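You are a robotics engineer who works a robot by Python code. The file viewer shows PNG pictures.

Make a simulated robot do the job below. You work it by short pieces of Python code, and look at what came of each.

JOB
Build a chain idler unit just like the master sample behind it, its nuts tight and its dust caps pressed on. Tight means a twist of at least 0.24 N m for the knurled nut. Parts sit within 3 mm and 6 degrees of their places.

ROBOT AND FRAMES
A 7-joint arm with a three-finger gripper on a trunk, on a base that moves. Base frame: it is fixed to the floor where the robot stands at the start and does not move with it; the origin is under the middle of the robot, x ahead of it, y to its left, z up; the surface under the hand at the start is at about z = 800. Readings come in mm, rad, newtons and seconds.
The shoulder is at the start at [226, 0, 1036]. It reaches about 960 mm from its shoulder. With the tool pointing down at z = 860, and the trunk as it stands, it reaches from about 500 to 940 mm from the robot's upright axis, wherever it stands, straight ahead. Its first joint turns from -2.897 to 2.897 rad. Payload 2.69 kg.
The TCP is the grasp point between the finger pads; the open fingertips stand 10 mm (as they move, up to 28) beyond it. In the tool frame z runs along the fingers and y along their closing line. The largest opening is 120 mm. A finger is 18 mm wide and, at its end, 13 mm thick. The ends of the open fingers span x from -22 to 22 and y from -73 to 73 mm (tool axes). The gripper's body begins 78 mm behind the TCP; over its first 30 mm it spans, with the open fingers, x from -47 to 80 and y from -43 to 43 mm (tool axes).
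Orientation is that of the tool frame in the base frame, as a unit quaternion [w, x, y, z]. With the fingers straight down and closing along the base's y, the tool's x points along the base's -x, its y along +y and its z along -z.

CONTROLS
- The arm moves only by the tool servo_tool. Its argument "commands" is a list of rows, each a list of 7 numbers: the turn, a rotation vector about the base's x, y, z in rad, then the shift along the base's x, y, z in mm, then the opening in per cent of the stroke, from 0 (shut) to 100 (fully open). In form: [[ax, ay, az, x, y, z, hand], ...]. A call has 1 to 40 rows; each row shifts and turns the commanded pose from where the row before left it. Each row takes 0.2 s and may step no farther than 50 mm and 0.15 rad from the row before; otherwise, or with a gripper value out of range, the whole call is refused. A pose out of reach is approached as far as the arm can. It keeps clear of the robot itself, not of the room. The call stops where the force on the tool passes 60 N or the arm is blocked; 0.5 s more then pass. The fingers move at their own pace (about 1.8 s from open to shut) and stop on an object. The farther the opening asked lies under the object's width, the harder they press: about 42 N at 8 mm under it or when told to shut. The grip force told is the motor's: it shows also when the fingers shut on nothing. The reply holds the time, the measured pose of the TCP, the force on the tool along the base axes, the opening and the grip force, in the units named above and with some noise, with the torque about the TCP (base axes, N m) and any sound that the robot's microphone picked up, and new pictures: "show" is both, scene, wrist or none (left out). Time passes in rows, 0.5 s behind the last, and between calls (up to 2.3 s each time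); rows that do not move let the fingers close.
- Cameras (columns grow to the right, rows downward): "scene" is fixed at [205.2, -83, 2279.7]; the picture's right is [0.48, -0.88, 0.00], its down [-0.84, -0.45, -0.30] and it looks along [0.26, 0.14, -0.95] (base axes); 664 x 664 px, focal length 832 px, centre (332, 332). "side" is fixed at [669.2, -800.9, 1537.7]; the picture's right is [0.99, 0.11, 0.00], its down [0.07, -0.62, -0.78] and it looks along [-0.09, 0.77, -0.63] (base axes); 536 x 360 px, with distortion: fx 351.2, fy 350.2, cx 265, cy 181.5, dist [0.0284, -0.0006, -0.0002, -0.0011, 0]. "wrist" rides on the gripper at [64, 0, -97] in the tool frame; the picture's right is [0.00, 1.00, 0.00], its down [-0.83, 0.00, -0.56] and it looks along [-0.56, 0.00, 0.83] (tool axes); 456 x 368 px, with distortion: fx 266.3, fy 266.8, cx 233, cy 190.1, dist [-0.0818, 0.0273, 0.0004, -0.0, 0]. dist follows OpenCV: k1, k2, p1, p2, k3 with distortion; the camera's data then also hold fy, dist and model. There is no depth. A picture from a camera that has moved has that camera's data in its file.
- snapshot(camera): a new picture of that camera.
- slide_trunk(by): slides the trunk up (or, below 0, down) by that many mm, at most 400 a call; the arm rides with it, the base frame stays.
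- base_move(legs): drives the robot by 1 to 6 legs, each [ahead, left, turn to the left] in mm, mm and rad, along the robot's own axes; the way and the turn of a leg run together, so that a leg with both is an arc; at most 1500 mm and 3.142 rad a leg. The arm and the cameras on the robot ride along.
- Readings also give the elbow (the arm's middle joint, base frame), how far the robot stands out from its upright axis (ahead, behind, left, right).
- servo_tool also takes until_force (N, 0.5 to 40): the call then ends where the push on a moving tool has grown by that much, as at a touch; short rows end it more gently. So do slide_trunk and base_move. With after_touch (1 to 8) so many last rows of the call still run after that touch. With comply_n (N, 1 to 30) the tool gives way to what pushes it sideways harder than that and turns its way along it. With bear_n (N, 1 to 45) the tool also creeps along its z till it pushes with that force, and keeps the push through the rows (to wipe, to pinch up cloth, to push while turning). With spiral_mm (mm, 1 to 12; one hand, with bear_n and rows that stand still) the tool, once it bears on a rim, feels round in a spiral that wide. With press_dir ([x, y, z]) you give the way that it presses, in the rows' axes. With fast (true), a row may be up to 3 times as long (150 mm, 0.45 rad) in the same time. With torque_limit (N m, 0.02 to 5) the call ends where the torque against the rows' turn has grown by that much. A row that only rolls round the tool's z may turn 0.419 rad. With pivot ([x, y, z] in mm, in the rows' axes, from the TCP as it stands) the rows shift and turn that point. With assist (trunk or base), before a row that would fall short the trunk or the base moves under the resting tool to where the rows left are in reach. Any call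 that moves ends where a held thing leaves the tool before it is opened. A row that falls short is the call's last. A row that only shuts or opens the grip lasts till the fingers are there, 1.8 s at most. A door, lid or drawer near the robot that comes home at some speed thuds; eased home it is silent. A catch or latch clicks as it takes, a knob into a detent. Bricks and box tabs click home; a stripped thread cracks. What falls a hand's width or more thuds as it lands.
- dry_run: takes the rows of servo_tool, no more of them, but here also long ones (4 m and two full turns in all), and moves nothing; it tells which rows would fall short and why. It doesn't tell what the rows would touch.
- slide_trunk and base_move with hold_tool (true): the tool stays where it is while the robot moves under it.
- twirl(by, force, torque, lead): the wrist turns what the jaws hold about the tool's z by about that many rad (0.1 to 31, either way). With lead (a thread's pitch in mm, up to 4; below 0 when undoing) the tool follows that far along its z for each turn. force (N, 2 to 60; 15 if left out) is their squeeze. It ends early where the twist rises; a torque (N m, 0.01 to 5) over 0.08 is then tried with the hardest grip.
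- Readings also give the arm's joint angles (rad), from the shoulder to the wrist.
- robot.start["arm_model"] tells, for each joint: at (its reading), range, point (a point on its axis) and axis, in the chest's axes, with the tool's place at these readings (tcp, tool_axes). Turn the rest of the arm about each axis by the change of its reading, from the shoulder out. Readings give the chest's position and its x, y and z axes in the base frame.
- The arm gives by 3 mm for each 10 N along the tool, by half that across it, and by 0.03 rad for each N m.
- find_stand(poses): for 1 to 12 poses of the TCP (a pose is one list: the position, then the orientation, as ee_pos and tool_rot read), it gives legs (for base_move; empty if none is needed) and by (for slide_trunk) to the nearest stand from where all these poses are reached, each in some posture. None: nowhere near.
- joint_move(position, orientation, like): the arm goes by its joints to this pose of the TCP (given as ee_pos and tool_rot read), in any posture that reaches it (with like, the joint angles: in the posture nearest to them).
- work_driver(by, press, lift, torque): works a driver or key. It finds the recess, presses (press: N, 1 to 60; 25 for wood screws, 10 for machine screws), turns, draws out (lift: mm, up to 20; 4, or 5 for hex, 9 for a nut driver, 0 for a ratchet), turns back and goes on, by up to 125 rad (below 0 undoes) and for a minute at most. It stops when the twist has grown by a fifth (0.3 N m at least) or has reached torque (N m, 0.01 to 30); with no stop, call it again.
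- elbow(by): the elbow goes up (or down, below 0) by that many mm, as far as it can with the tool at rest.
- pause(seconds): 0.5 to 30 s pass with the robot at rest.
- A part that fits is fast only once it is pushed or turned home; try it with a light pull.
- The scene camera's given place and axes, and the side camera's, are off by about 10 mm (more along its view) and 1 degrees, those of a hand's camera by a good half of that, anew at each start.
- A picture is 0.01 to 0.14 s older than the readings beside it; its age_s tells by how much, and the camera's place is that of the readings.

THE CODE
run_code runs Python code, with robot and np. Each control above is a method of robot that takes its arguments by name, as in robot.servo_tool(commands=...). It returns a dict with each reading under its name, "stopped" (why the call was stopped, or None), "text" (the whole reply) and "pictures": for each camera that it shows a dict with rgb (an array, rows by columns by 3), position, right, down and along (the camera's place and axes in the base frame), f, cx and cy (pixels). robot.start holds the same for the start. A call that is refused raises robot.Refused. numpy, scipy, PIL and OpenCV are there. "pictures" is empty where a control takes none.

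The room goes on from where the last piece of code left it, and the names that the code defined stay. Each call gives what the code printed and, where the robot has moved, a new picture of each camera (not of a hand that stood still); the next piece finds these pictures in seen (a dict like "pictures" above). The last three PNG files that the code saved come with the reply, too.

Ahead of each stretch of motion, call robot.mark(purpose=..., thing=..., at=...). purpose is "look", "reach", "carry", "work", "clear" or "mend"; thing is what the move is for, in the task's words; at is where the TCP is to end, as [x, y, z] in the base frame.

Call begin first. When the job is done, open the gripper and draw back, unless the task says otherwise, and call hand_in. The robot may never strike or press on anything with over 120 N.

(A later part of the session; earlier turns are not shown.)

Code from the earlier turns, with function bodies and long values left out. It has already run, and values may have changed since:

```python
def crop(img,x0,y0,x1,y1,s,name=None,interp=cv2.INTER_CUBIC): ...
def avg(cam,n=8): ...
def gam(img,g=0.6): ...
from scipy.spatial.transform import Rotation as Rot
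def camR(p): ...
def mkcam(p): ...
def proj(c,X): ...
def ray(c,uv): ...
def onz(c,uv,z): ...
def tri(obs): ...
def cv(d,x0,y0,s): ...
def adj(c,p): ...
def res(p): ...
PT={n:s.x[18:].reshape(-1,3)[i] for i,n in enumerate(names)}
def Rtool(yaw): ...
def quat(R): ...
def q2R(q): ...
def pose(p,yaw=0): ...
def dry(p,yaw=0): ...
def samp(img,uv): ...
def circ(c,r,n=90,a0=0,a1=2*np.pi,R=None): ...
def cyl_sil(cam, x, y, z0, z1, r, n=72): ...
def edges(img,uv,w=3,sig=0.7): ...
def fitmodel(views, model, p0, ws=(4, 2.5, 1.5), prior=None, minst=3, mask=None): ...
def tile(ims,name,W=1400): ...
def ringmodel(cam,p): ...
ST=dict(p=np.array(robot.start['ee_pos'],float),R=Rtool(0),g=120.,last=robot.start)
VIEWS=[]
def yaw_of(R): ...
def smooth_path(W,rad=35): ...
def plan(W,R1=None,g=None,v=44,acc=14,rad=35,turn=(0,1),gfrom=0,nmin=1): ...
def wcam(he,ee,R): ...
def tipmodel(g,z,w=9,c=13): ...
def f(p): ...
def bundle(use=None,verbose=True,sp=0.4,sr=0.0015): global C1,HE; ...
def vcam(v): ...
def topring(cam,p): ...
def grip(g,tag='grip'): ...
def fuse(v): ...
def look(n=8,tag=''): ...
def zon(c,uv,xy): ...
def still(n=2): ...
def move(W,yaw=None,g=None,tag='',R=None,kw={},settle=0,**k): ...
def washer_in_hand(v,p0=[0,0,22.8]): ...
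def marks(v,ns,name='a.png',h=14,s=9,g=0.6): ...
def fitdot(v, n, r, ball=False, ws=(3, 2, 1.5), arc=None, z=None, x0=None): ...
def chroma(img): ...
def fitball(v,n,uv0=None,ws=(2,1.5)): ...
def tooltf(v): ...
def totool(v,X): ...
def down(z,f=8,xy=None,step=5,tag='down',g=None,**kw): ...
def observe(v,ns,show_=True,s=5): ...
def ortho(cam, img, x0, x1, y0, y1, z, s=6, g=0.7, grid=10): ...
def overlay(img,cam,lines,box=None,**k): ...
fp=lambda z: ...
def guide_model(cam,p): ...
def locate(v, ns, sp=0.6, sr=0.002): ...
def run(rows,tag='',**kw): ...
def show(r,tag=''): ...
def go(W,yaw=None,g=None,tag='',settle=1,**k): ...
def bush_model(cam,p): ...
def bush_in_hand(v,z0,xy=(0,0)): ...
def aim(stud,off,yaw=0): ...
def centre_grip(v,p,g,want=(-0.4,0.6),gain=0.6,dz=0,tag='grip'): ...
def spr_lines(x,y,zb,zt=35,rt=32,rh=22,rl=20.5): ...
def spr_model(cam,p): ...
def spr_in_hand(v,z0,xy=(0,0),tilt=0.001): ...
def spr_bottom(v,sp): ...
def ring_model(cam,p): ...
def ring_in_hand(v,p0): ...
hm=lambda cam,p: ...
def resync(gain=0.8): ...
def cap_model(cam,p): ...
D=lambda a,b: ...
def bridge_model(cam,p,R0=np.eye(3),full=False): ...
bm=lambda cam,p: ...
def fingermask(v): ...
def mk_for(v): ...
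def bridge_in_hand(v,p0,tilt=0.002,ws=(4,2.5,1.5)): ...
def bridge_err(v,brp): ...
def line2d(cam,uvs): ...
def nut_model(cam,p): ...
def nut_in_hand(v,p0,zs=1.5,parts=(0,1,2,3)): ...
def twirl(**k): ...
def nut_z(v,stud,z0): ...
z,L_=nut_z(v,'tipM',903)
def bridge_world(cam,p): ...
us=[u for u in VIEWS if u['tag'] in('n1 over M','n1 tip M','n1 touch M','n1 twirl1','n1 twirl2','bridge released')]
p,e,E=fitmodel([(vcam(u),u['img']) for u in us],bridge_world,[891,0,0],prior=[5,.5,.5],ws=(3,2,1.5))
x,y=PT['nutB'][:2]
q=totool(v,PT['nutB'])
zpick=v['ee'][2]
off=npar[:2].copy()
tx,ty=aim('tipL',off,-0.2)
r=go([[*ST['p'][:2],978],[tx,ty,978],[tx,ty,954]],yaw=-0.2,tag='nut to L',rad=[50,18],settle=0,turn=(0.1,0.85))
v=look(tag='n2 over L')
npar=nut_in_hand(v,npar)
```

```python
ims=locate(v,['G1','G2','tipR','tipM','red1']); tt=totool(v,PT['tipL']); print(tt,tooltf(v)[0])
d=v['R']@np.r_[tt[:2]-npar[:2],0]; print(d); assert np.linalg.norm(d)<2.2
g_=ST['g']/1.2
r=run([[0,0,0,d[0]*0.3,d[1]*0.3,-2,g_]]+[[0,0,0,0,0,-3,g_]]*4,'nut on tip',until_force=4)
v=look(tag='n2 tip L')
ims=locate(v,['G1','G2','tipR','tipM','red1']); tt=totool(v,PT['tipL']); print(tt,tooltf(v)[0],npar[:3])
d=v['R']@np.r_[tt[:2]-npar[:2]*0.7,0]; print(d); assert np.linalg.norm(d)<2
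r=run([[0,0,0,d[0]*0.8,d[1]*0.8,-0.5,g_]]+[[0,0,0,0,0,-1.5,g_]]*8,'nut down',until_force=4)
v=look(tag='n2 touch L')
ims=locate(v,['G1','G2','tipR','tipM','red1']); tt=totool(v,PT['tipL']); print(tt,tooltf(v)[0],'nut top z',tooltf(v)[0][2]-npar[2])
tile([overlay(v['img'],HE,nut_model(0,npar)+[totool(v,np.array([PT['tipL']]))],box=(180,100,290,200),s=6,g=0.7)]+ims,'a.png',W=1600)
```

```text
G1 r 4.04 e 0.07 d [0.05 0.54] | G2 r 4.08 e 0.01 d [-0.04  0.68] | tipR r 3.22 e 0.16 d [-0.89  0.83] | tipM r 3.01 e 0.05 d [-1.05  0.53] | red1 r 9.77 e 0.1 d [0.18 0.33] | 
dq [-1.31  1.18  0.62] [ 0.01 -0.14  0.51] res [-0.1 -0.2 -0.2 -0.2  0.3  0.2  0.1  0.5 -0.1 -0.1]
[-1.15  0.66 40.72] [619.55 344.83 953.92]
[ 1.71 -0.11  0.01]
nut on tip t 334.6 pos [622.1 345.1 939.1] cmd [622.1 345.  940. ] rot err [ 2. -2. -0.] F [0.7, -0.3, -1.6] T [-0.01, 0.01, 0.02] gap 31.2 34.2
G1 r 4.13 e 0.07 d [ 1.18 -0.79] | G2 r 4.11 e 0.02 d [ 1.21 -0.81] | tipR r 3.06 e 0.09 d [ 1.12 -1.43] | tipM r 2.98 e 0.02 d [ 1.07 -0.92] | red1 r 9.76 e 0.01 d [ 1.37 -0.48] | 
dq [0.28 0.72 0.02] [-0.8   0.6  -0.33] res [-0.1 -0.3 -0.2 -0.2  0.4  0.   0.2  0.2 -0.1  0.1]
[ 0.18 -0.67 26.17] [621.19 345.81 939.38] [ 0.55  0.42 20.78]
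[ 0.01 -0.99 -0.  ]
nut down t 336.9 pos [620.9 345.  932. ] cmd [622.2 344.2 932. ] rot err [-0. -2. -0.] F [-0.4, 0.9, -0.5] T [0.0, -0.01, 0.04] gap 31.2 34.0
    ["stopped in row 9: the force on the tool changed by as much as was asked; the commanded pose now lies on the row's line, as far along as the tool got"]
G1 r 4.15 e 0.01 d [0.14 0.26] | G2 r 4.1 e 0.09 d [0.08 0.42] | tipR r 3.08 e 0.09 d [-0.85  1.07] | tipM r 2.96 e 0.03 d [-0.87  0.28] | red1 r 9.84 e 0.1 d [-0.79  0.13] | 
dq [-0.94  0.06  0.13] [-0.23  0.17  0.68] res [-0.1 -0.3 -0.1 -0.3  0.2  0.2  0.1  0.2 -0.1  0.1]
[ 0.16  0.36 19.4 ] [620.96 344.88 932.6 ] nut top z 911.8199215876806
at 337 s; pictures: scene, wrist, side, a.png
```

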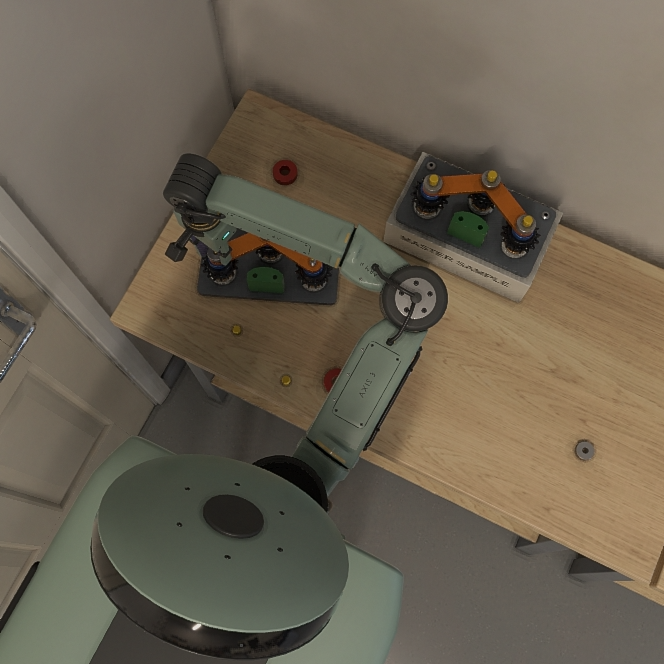

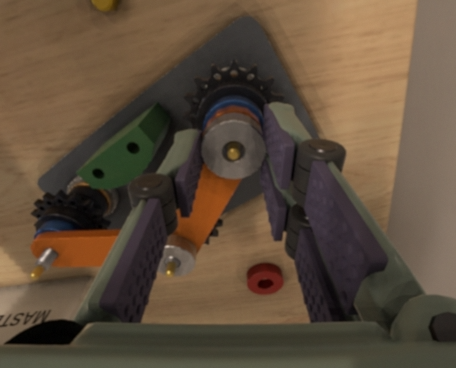

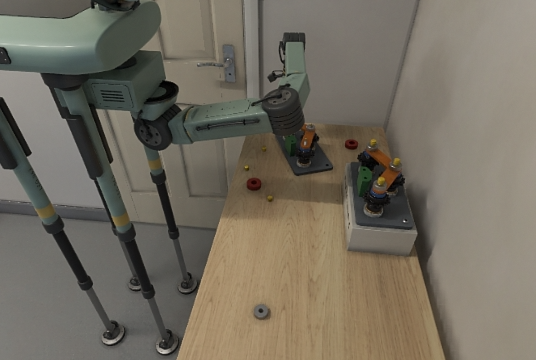

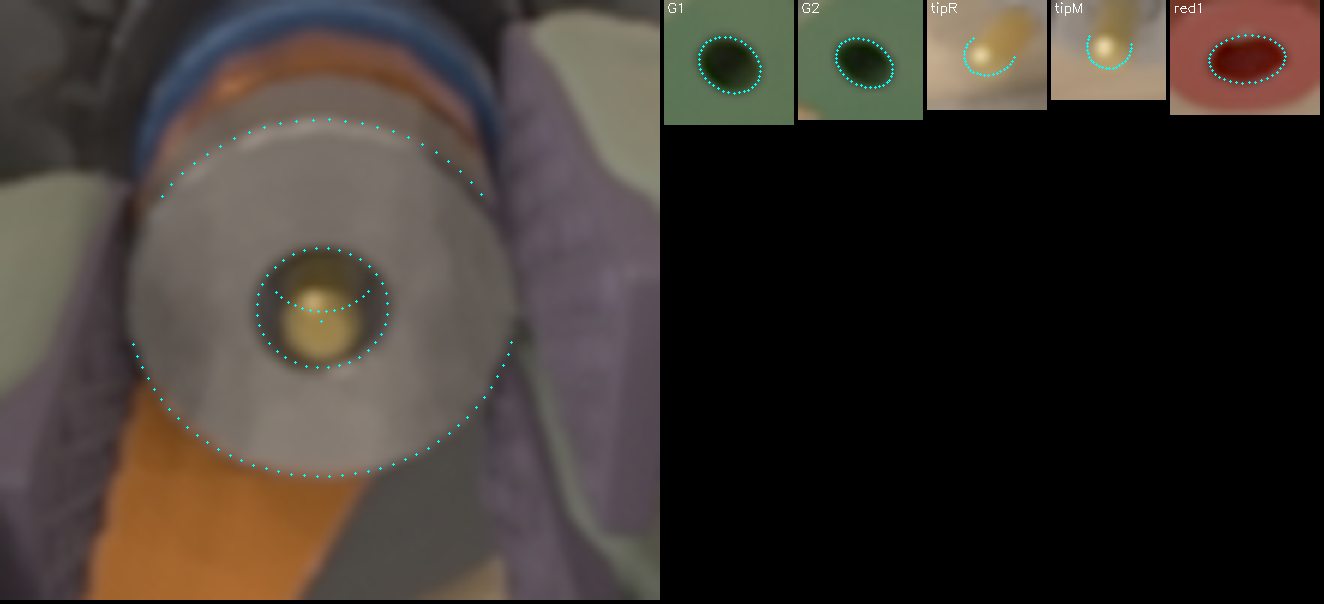

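```python
robot.mark(purpose='work',thing='knurled nut',at=[621,345,923.5])
r=twirl(by=31,force=15,lead=1.7,torque=0.4)
v=look(tag='n2 twirl1'); z,L_=nut_z(v,'tipL',903.5)
tile([overlay(v['img'],vcam(v),L_+[np.array([PT[n] for n in PT])],box=(0,0,456,368),s=3,g=0.7)],'a.png',W=1600)
```

```text
time: 397.1
ee_pos: [620.6, 346.1, 928.2]
tool_rot: [0.001, 0.857, -0.515, 0.007]
force: [0.1, -0.6, -0.8]
mean force: [-0.04, -0.14, 0.24]
ft_torque: [0.0, 0.02, 0.05]
finger_gap: 46.6
finger_force: 0.2
joint angles: [0.213, 2.162, -1.676, 1.836, -1.023, 1.346, 2.609]
elbow: [572.4, -4.4, 1226.8]
trunk travel left (down, up): [-608.0, 5.0]
robot x, y, heading: [45.4, 23.0, -0.004]
stands out: [627.0, 306.0, 372.0, 306.0]
chest position: [169.7, 25.9, 1030.5]
chest axes: [[1.0, -0.0019, 0.0], [0.0019, 1.0, 0.0], [0.0, 0.0, 1.0]]
fingers rolled: 19.722
strokes: 7
n2 twirl1 nut top z [906.62] 0.4 tcp [621.55 345.65 927.89] top in tool 21.3
at 397 s; pictures: scene, wrist, side, a.png
```

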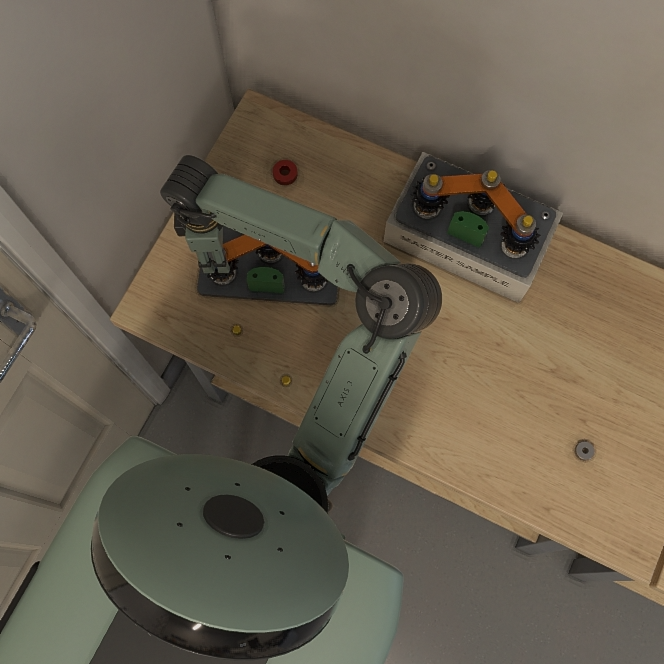

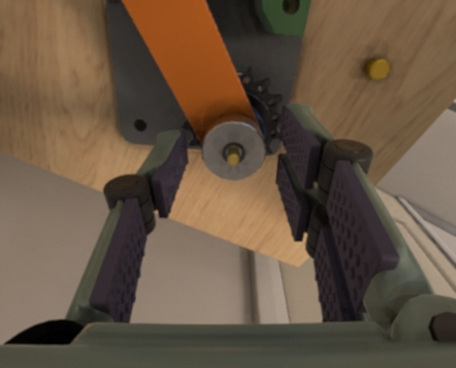

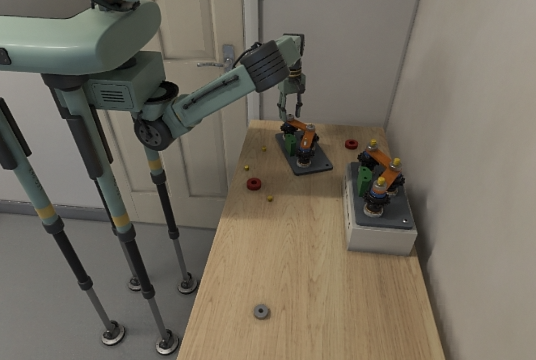

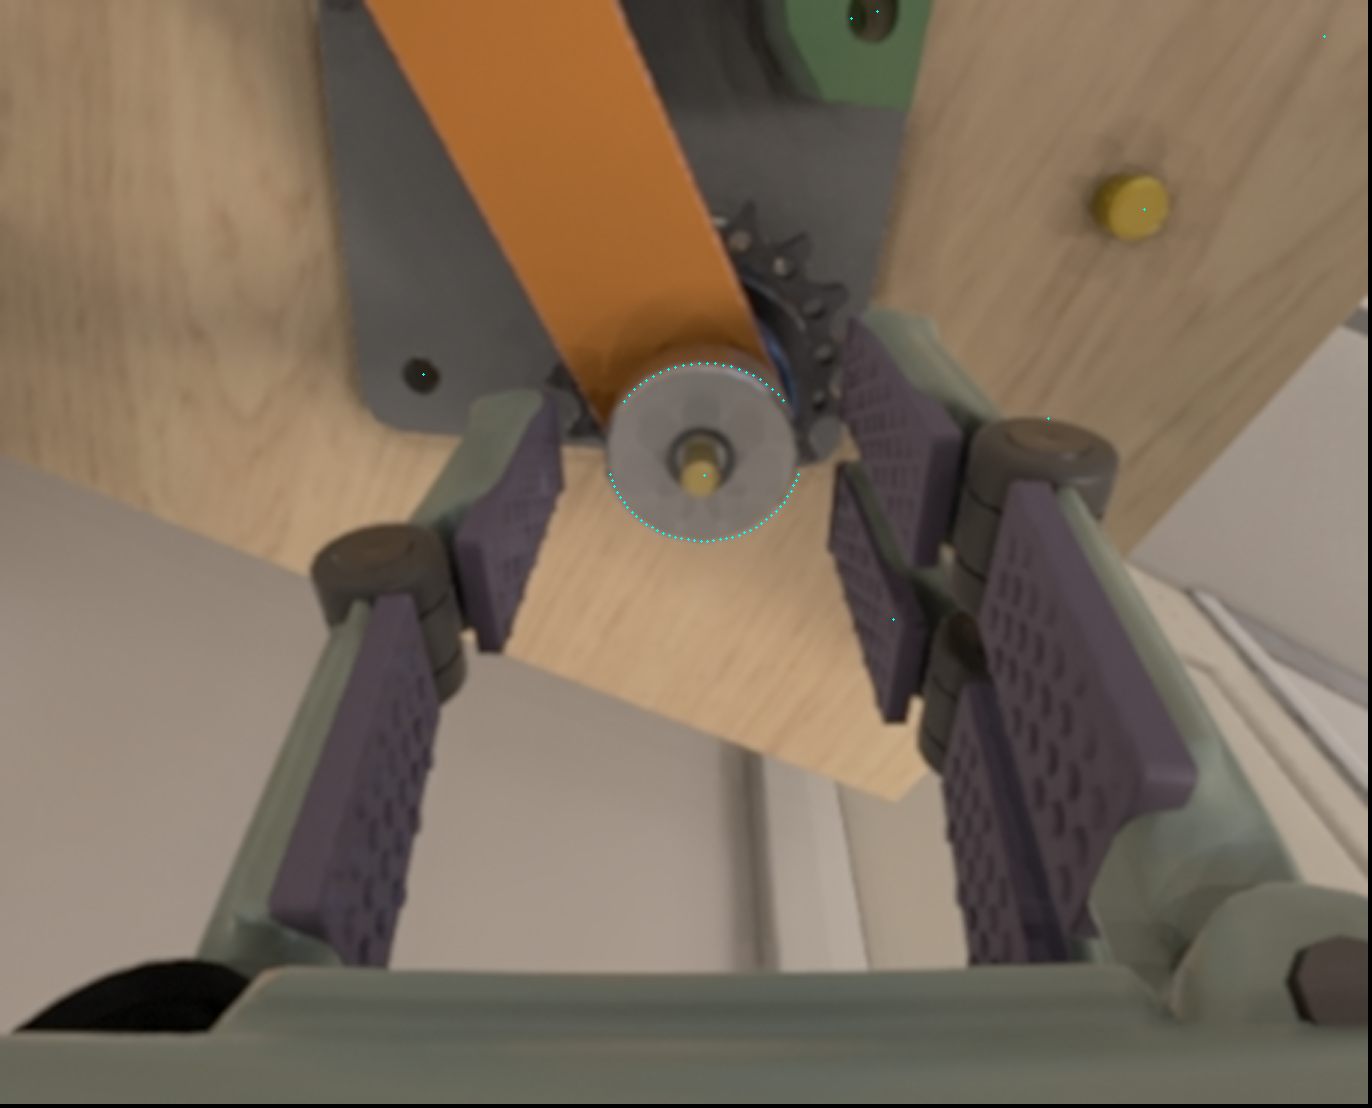

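```python
r=twirl(by=22,force=15,lead=1.7,torque=0.4)
v=look(tag='n2 twirl2'); z,L_=nut_z(v,'tipL',903.5)
tile([overlay(v['img'],vcam(v),L_+[np.array([PT[n] for n in PT])],box=(0,0,456,368),s=3,g=0.7)],'a.png',W=1600)
```

```text
time: 451.3
ee_pos: [620.0, 346.0, 925.3]
tool_rot: [0.002, 0.999, -0.053, 0.003]
force: [0.7, -0.3, -0.5]
mean force: [0.26, 0.07, -0.05]
ft_torque: [0.0, 0.0, 0.01]
finger_gap: 45.8
finger_force: 0.0
joint angles: [0.222, 2.046, -1.59, 1.838, -1.121, 1.438, 1.682]
elbow: [590.7, -13.7, 1194.4]
trunk travel left (down, up): [-607.0, 6.0]
robot x, y, heading: [45.4, 23.0, -0.004]
stands out: [663.0, 306.0, 367.0, 306.0]
chest position: [169.7, 25.9, 1030.5]
chest axes: [[1.0, -0.0019, 0.0], [0.0019, 1.0, 0.0], [0.0, 0.0, 1.0]]
fingers rolled: 11.694
strokes: 6
stopped: the twist at the wrist rose to the torque asked for
n2 twirl2 nut top z [905.81] 0.37 tcp [621.07 346.43 925.46] top in tool 19.6
at 451 s; pictures: scene, wrist, side, a.png
```

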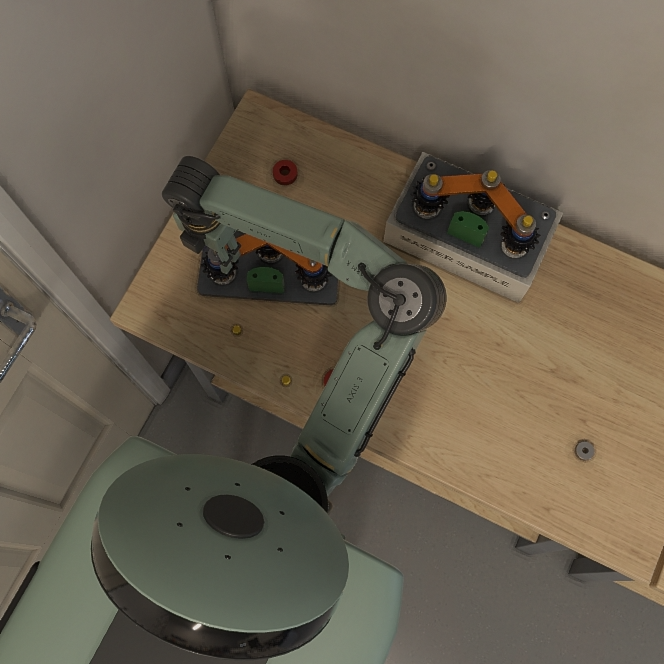

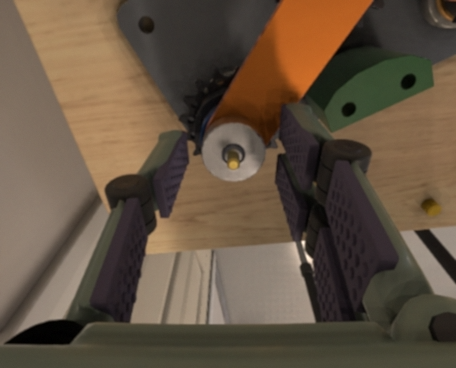

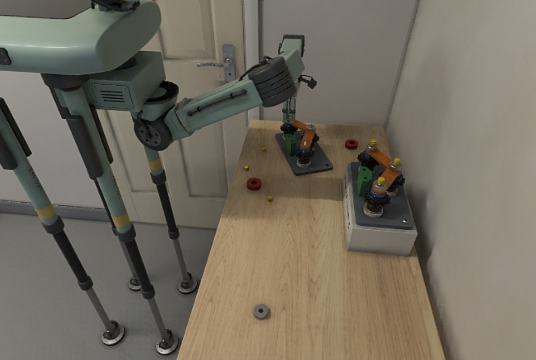

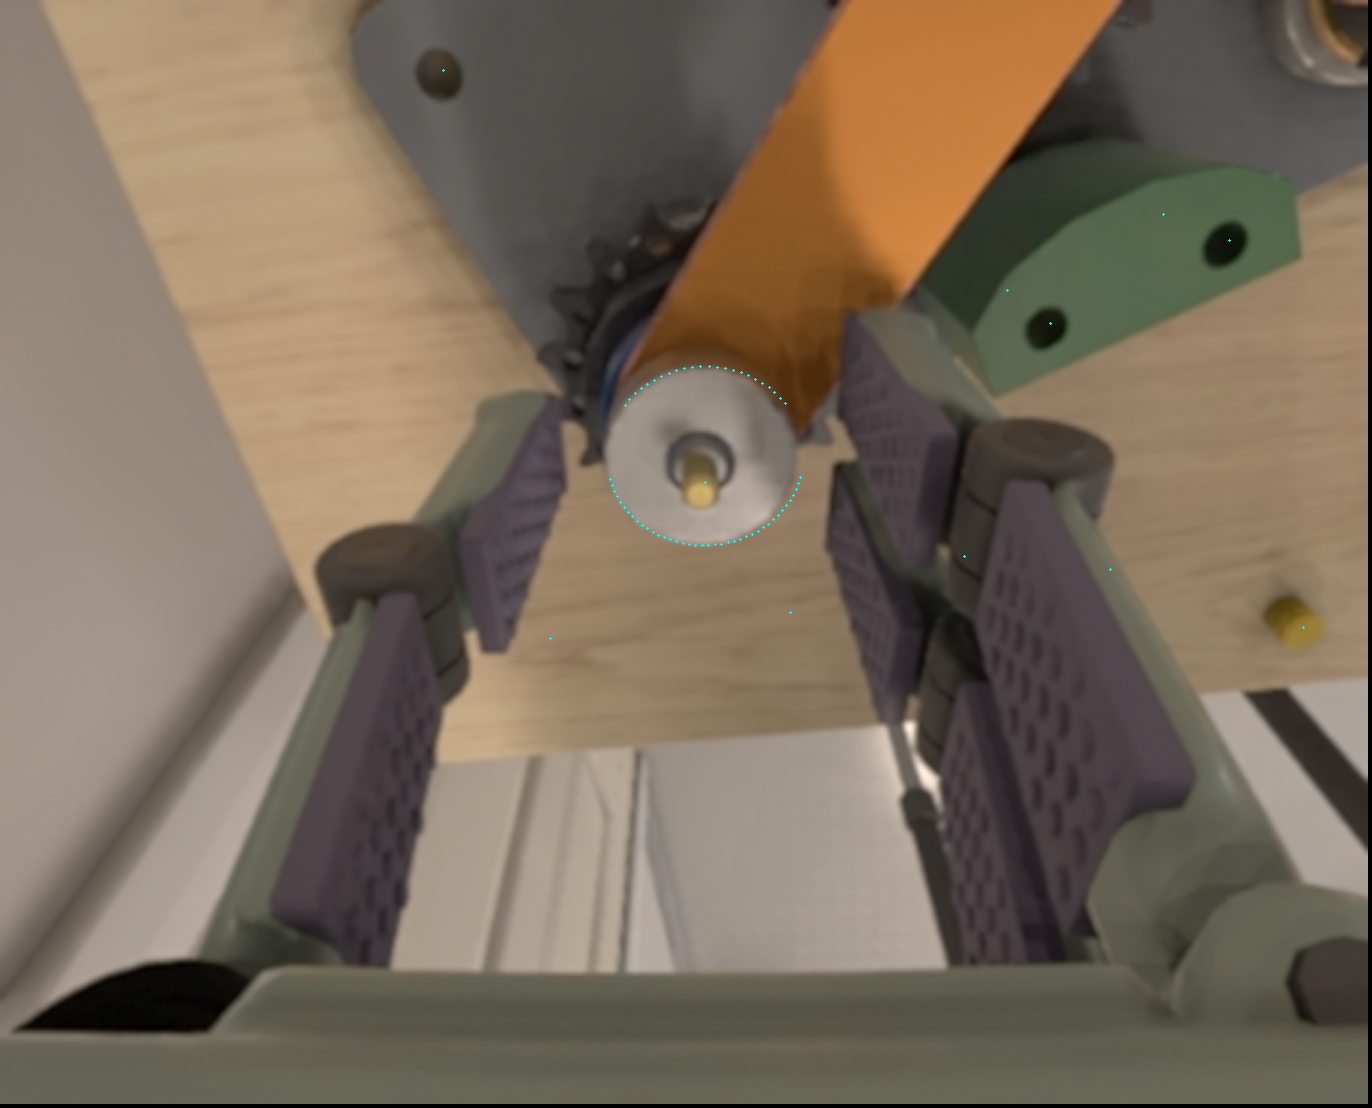

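```python
ims=locate(v,['G1','G2','ph1','tipL'],sp=1.2); z,L_=nut_z(v,'tipL',903.5)
assert z<904.8
ST['p']=tooltf(v)[0]+[0.3,0.2,0]; ST['R']=v['R'].copy()
if yaw_of(ST['R'])>0: print('yaw',yaw_of(ST['R'])-2*np.pi)
x,y=PT['nutC'][:2]; print(PT['nutC'])
robot.mark(purpose='reach',thing='knurled nut',at=[x,y,832])
def plan_turn(W,dyaw,**k):
    # like plan, but turns by dyaw about the vertical (may pass a half turn) and levels the hand
    y0=yaw_of(ST['R']); R0=ST['R'].copy(); lev=Rot.from_matrix(Rtool(y0)@R0.T).as_rotvec()
    ST['R']=Rtool(y0)
    try:
        rows=np.array(plan(W,Rtool(y0+dyaw),**k))
    finally: ST['R']=R0
    rows[0,:3]+=lev
    return rows.tolist()
y0=yaw_of(ST['R']); y0-=2*np.pi*(y0>1.3)
rows=plan_turn([[*ST['p'][:2],968],[600,-200,960],[x,y,925],[x,y,834]],-1.3-y0,g=44,rad=[20,50,45],turn=(0.08,0.85),gfrom=0.3)
rows+=[[0,0,0,0,0,0,44/1.2]]
t=robot.dry_run(commands=rows)['text']; assert 'every row' in t,t
r=run(rows,'to nutC'); print(r['joint angles'])
v=look(tag='nutC at'); q=totool(v,PT['nutC']); npar=nut_in_hand(v,q); print(q)
tile([overlay(v['img'],HE,nut_model(0,npar),box=(0,0,456,368),s=2,g=0.7)]+ims,'a.png')
```

```text
G1 r 4.27 e 0.09 d [-0.95  0.77] | G2 r 4.26 e 0.04 d [-0.9  0.7] | ph1 r 5.38 e 0.1 d [-0.7   1.24] | tipL r 2.91 e 0.09 d [-1.21  0.99] | 
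dq [-0.61  0.51 -0.1 ] [ 0.81 -0.97 -0.62] res [-0.   0.   0.1  0.   0.   0.1 -0.  -0.1]
n2 twirl2 nut top z [903.12] 0.25 tcp [621.88 345.46 924.84] top in tool 21.7
yaw -3.246716174519079
[ 608.16 -382.81  810.24]
to nutC t 456.1 pos [ 605.9 -383.9  835.6] cmd [ 608.2 -382.8  834. ] rot err [-0.  0.  0.] F [0.7, 0.7, 0.0] T [0.01, -0.02, 0.02] gap 43.8 0.0
[1.728, 1.62, -1.513, 1.691, -1.515, 1.621, -1.88]
nut [ 1.21  2.12 25.12] 0.21
[-0.47  1.91 24.91]
at 456 s; pictures: scene, wrist, side, a.png
```

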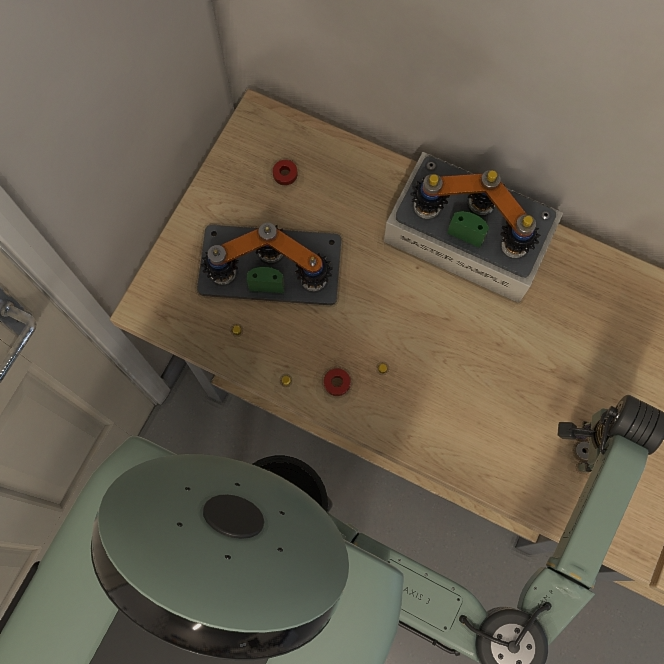

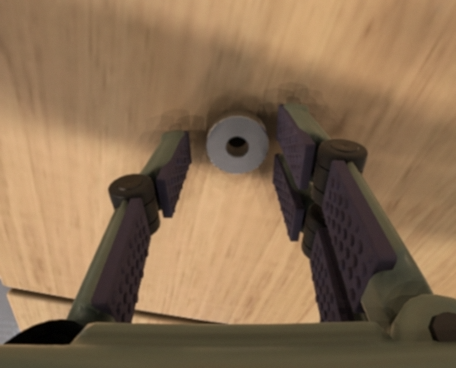

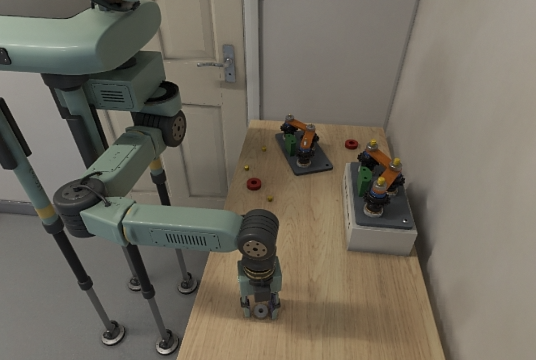

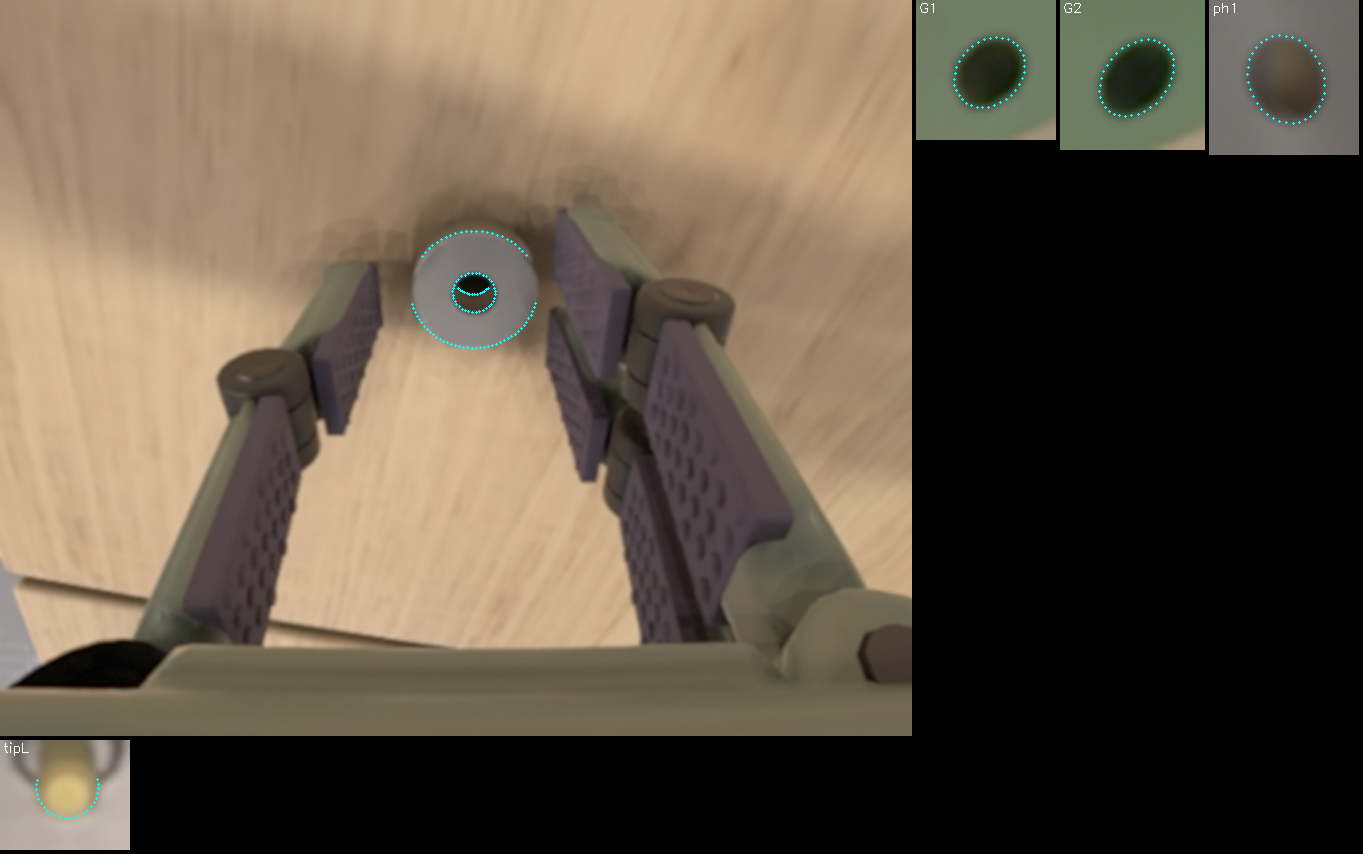

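```python
r=centre_grip(v,npar,22,want=(-0.1,0.3),gain=0.65,dz=-3.8)
v=look(tag='nutC gripped'); npar=nut_in_hand(v,[0.2,0.4,v['ee'][2]-810.3]); zpick=v['ee'][2]; print(zpick)
assert 28<r['finger_gap']<33 and npar[2]<23.5
off=npar[:2].copy(); BIAS=np.array([0.6,0.3]); tx,ty=aim('tipR',off,-0.2)
robot.mark(purpose='carry',thing='knurled nut',at=[tx,ty,933])
r=go([[*ST['p'][:2],885],[650,-60,972],[tx,ty,978],[tx,ty,954]],yaw=-0.2,tag='nut to R',rad=[30,50,18],settle=0,turn=(0.15,0.85))
v=look(tag='n3 over R'); npar=nut_in_hand(v,npar)
ims=locate(v,['G1','G2']); tt=totool(v,PT['tipR']); print(tt,tooltf(v)[0])
tile([overlay(v['img'],HE,nut_model(0,npar)+[totool(v,np.array([PT[n] for n in PT]))],box=(0,0,456,368),s=3,g=0.7)],'a.png',W=1600)
```

```text
grip t 457.1 pos [ 605.8 -381.9  831.5] cmd [ 609.1 -381.7  830.2] rot err [-0.  0.  0.] F [0.5, -0.3, 0.4] T [0.0, -0.05, 0.02] gap 31.2 35.0
nut [-0.52  0.44 20.81] 0.29
831.7
nut to R t 461.2 pos [684.2 188.8 951.7] cmd [683.6 187.2 954. ] rot err [0. 2. 4.] F [0.4, 0.1, -0.4] T [-0.03, 0.0, 0.0] gap 31.2 35.1
nut [-0.59  0.69 20.85] 0.26
G1 r 4.35 e 9.0 d [0. 0.] | G2 r 4.34 e 0.1 d [ 0.48 -0.24] | 
dq [-0.14 -0.03 -0.4 ] [-0.17  0.17 -0.27] res [-0.1  0.3  0.2 -0.6]
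[ 0.29 -1.27 38.37] [684.15 188.33 951.52]
at 461 s; pictures: scene, wrist, side, a.png
```

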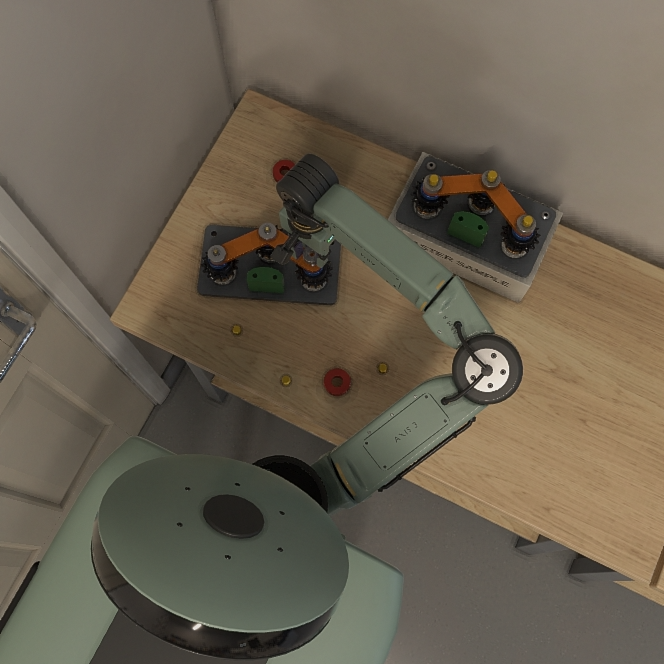

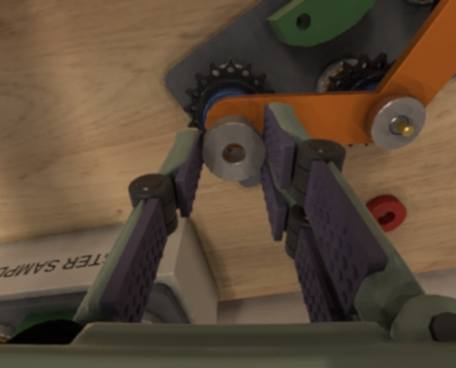

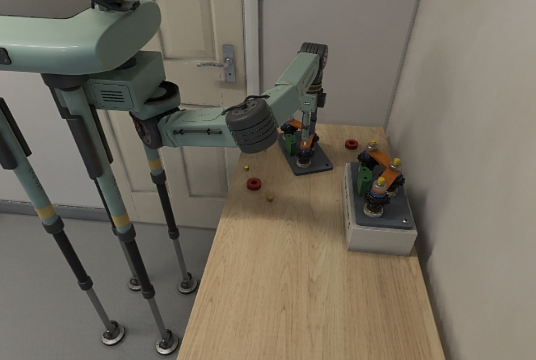

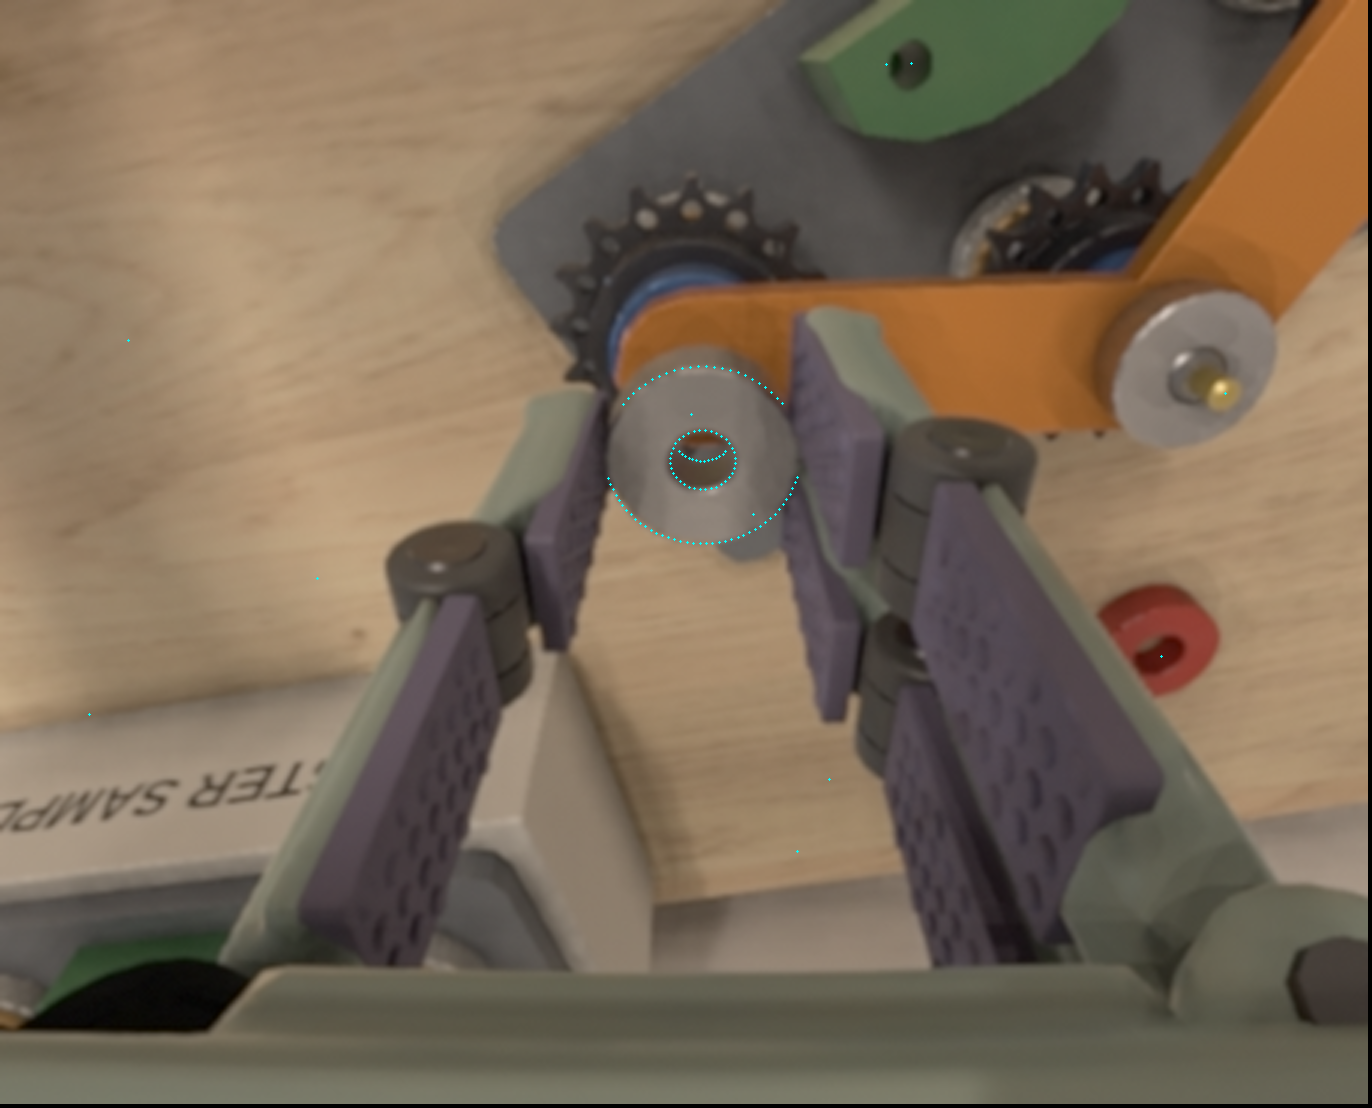

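```python
v['obs'].pop('G1'); ims=locate(v,['G2','tipM']); tt=totool(v,PT['tipR']); npar[1]=0.45
d=v['R']@np.r_[tt[:2]-npar[:2],0]; print(d); assert np.linalg.norm(d)<2.6
g_=ST['g']/1.2
r=run([[0,0,0,d[0]*0.35,d[1]*0.35,-1,g_]]+[[0,0,0,0,0,-3,g_]]*4,'nut on tip',until_force=4)
v=look(tag='n3 tip R')
ims=locate(v,['G2','tipM']); tt=totool(v,PT['tipR']); print(tt,tooltf(v)[0],npar[:3])
d=v['R']@np.r_[tt[:2]-npar[:2]*0.7,0]; print(d); assert np.linalg.norm(d)<2
im0=overlay(v['img'],HE,nut_model(0,npar)+[totool(v,np.array([PT['tipR']]))],box=(180,100,290,200),s=6,g=0.7)
r=run([[0,0,0,d[0]*0.8,d[1]*0.8,-0.5,g_]]+[[0,0,0,0,0,-1.5,g_]]*9,'nut down',until_force=4)
v=look(tag='n3 touch R')
ims=locate(v,['G2','tipM']); tt=totool(v,PT['tipR']); print(tt,tooltf(v)[0],'nut top z',tooltf(v)[0][2]-npar[2])
tile([im0,overlay(v['img'],HE,nut_model(0,npar)+[totool(v,np.array([PT['tipR']]))],box=(180,100,290,200),s=6,g=0.7)]+ims,'a.png',W=1600)
```

```text
G2 r 4.33 e 0.1 d [ 0.32 -0.14] | tipM r 3.08 e 0.08 d [-0.33 -0.87] | 
dq [0.32 0.25 0.6 ] [-0.4   0.17  0.84] res [-0.2 -0.1  0.2  0.1]
[-0.96 -1.53 -0.  ]
nut on tip t 462.6 pos [683.  184.3 940.9] cmd [683.2 186.6 941. ] rot err [0. 2. 4.] F [-0.9, 0.0, -0.7] T [0.01, 0.04, 0.02] gap 31.2 34.9
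G2 r 4.36 e 0.1 d [-0.15 -0.24] | tipM r 3.11 e 0.09 d [-0.3  -0.46] | 
dq [ 0.21 -0.2   0.18] [0.12 0.19 0.28] res [-0.1  0.   0.1  0. ]
[-0.84  2.14 28.07] [682.39 185.25 941.22] [-0.59  0.45 20.85]
[ 0.78  1.71 -0.  ]
nut down t 464.8 pos [682.9 187.  934.3] cmd [683.9 188.  934.3] rot err [-0.  0.  4.] F [-0.1, -0.9, -0.3] T [0.0, -0.06, 0.0] gap 31.2 35.2
    ["stopped in row 8: the force on the tool changed by as much as was asked; the commanded pose now lies on the row's line, as far along as the tool got"]
G2 r 4.4 e 0.08 d [ 0.53 -0.05] | tipM r 3.14 e 0.12 d [ 0.66 -0.12] | 
dq [-0.16 -0.02  0.76] [-0.49  0.14 -0.06] res [-0.1  0.   0.1 -0.1]
[-0.91  0.63 20.14] [682.57 186.74 933.29] nut top z 912.4404337633988
at 465 s; pictures: scene, wrist, side, a.png
```

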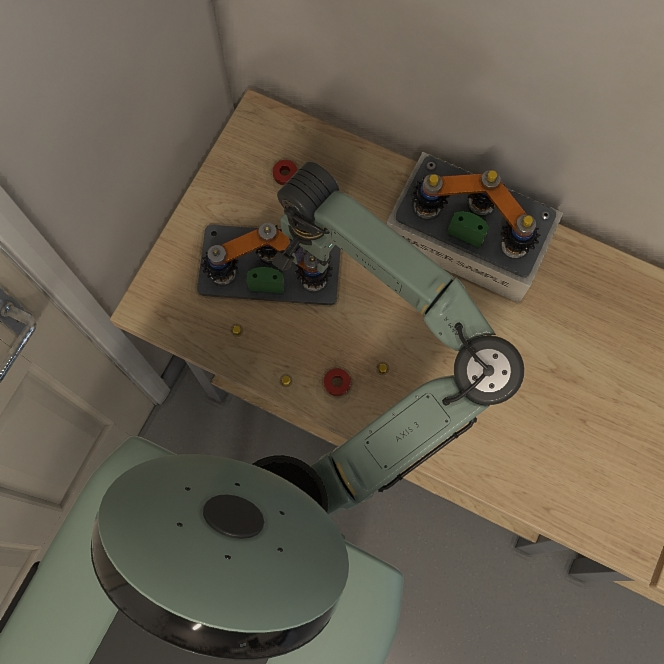

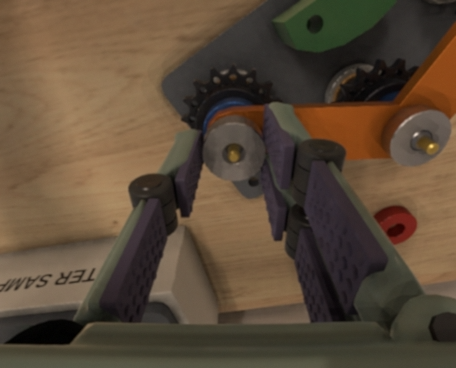

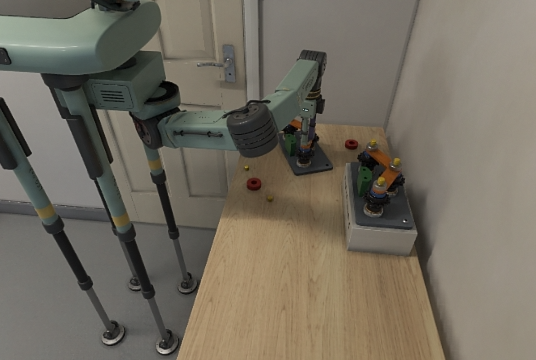

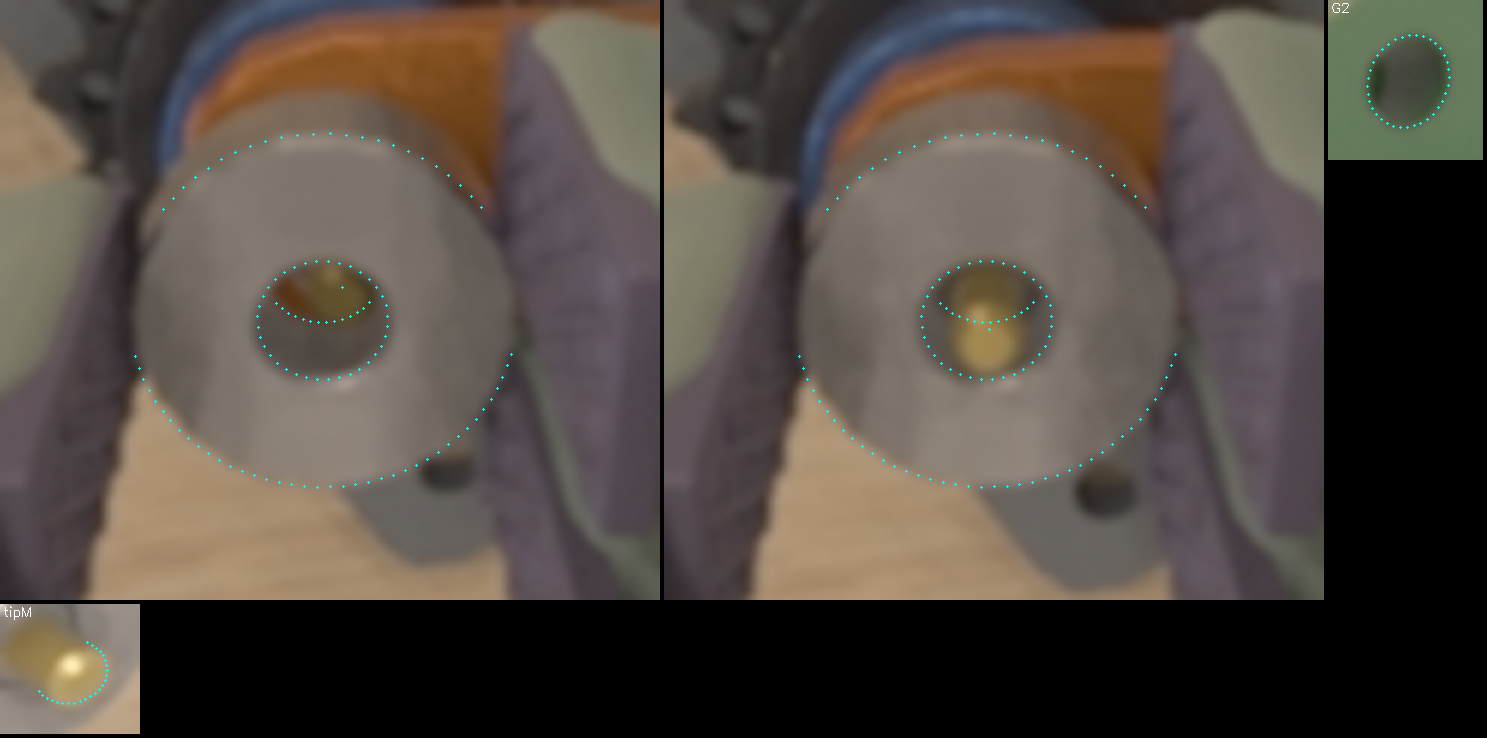

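```python
robot.mark(purpose='work',thing='knurled nut',at=[683.5,187.2,924])
r=twirl(by=31,force=15,lead=1.7,torque=0.4)
v=look(tag='n3 twirl1'); z,L_=nut_z(v,'tipR',906)
if not r['stopped'] and z<909.5:
    r=twirl(by=22,force=15,lead=1.7,torque=0.4)
    v=look(tag='n3 twirl2'); z,L_=nut_z(v,'tipR',903.5)
tile([overlay(v['img'],vcam(v),L_+[np.array([PT[n] for n in PT])],box=(0,0,456,368),s=3,g=0.7)],'a.png',W=1600)
```

```text
time: 525.0
ee_pos: [683.3, 188.2, 929.5]
tool_rot: [-0.005, 0.754, -0.657, 0.002]
force: [0.5, -0.6, -1.1]
mean force: [0.2, -0.02, 0.12]
ft_torque: [-0.05, 0.03, 0.02]
finger_gap: 46.0
finger_force: 0.1
joint angles: [0.668, 2.161, -1.6, 1.953, -1.03, 1.328, 2.644]
elbow: [526.7, -136.7, 1231.0]
trunk travel left (down, up): [-608.0, 5.0]
robot x, y, heading: [45.4, 23.0, -0.004]
stands out: [684.0, 306.0, 306.0, 306.0]
chest position: [169.7, 25.9, 1030.3]
chest axes: [[1.0, -0.0019, 0.0], [0.0019, 1.0, 0.0], [0.0, 0.0, 1.0]]
fingers rolled: 20.071
strokes: 7
n3 twirl1 nut top z [906.76] 0.19 tcp [683.74 188.06 928.77] top in tool 22.0
time: 578.9
ee_pos: [683.7, 187.8, 925.6]
tool_rot: [0.002, 1.0, -0.027, 0.008]
force: [0.0, 0.3, 0.1]
mean force: [-0.08, 0.02, -0.08]
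ft_torque: [-0.02, 0.03, -0.01]
finger_gap: 47.4
finger_force: 0.1
joint angles: [0.661, 2.012, -1.508, 1.957, -1.154, 1.461, 1.339]
elbow: [549.0, -148.0, 1185.4]
trunk travel left (down, up): [-607.0, 6.0]
robot x, y, heading: [45.4, 23.0, -0.004]
stands out: [725.0, 306.0, 306.0, 306.0]
chest position: [169.7, 25.9, 1030.3]
chest axes: [[1.0, -0.0019, 0.0], [0.0019, 1.0, 0.0], [0.0, 0.0, 1.0]]
fingers rolled: 11.694
strokes: 6
stopped: the twist at the wrist rose to the torque asked for
n3 twirl2 nut top z [901.56] 0.53 tcp [685.37 187.84 926.15] top in tool 24.6
at 579 s; pictures: scene, wrist, side, a.png
```

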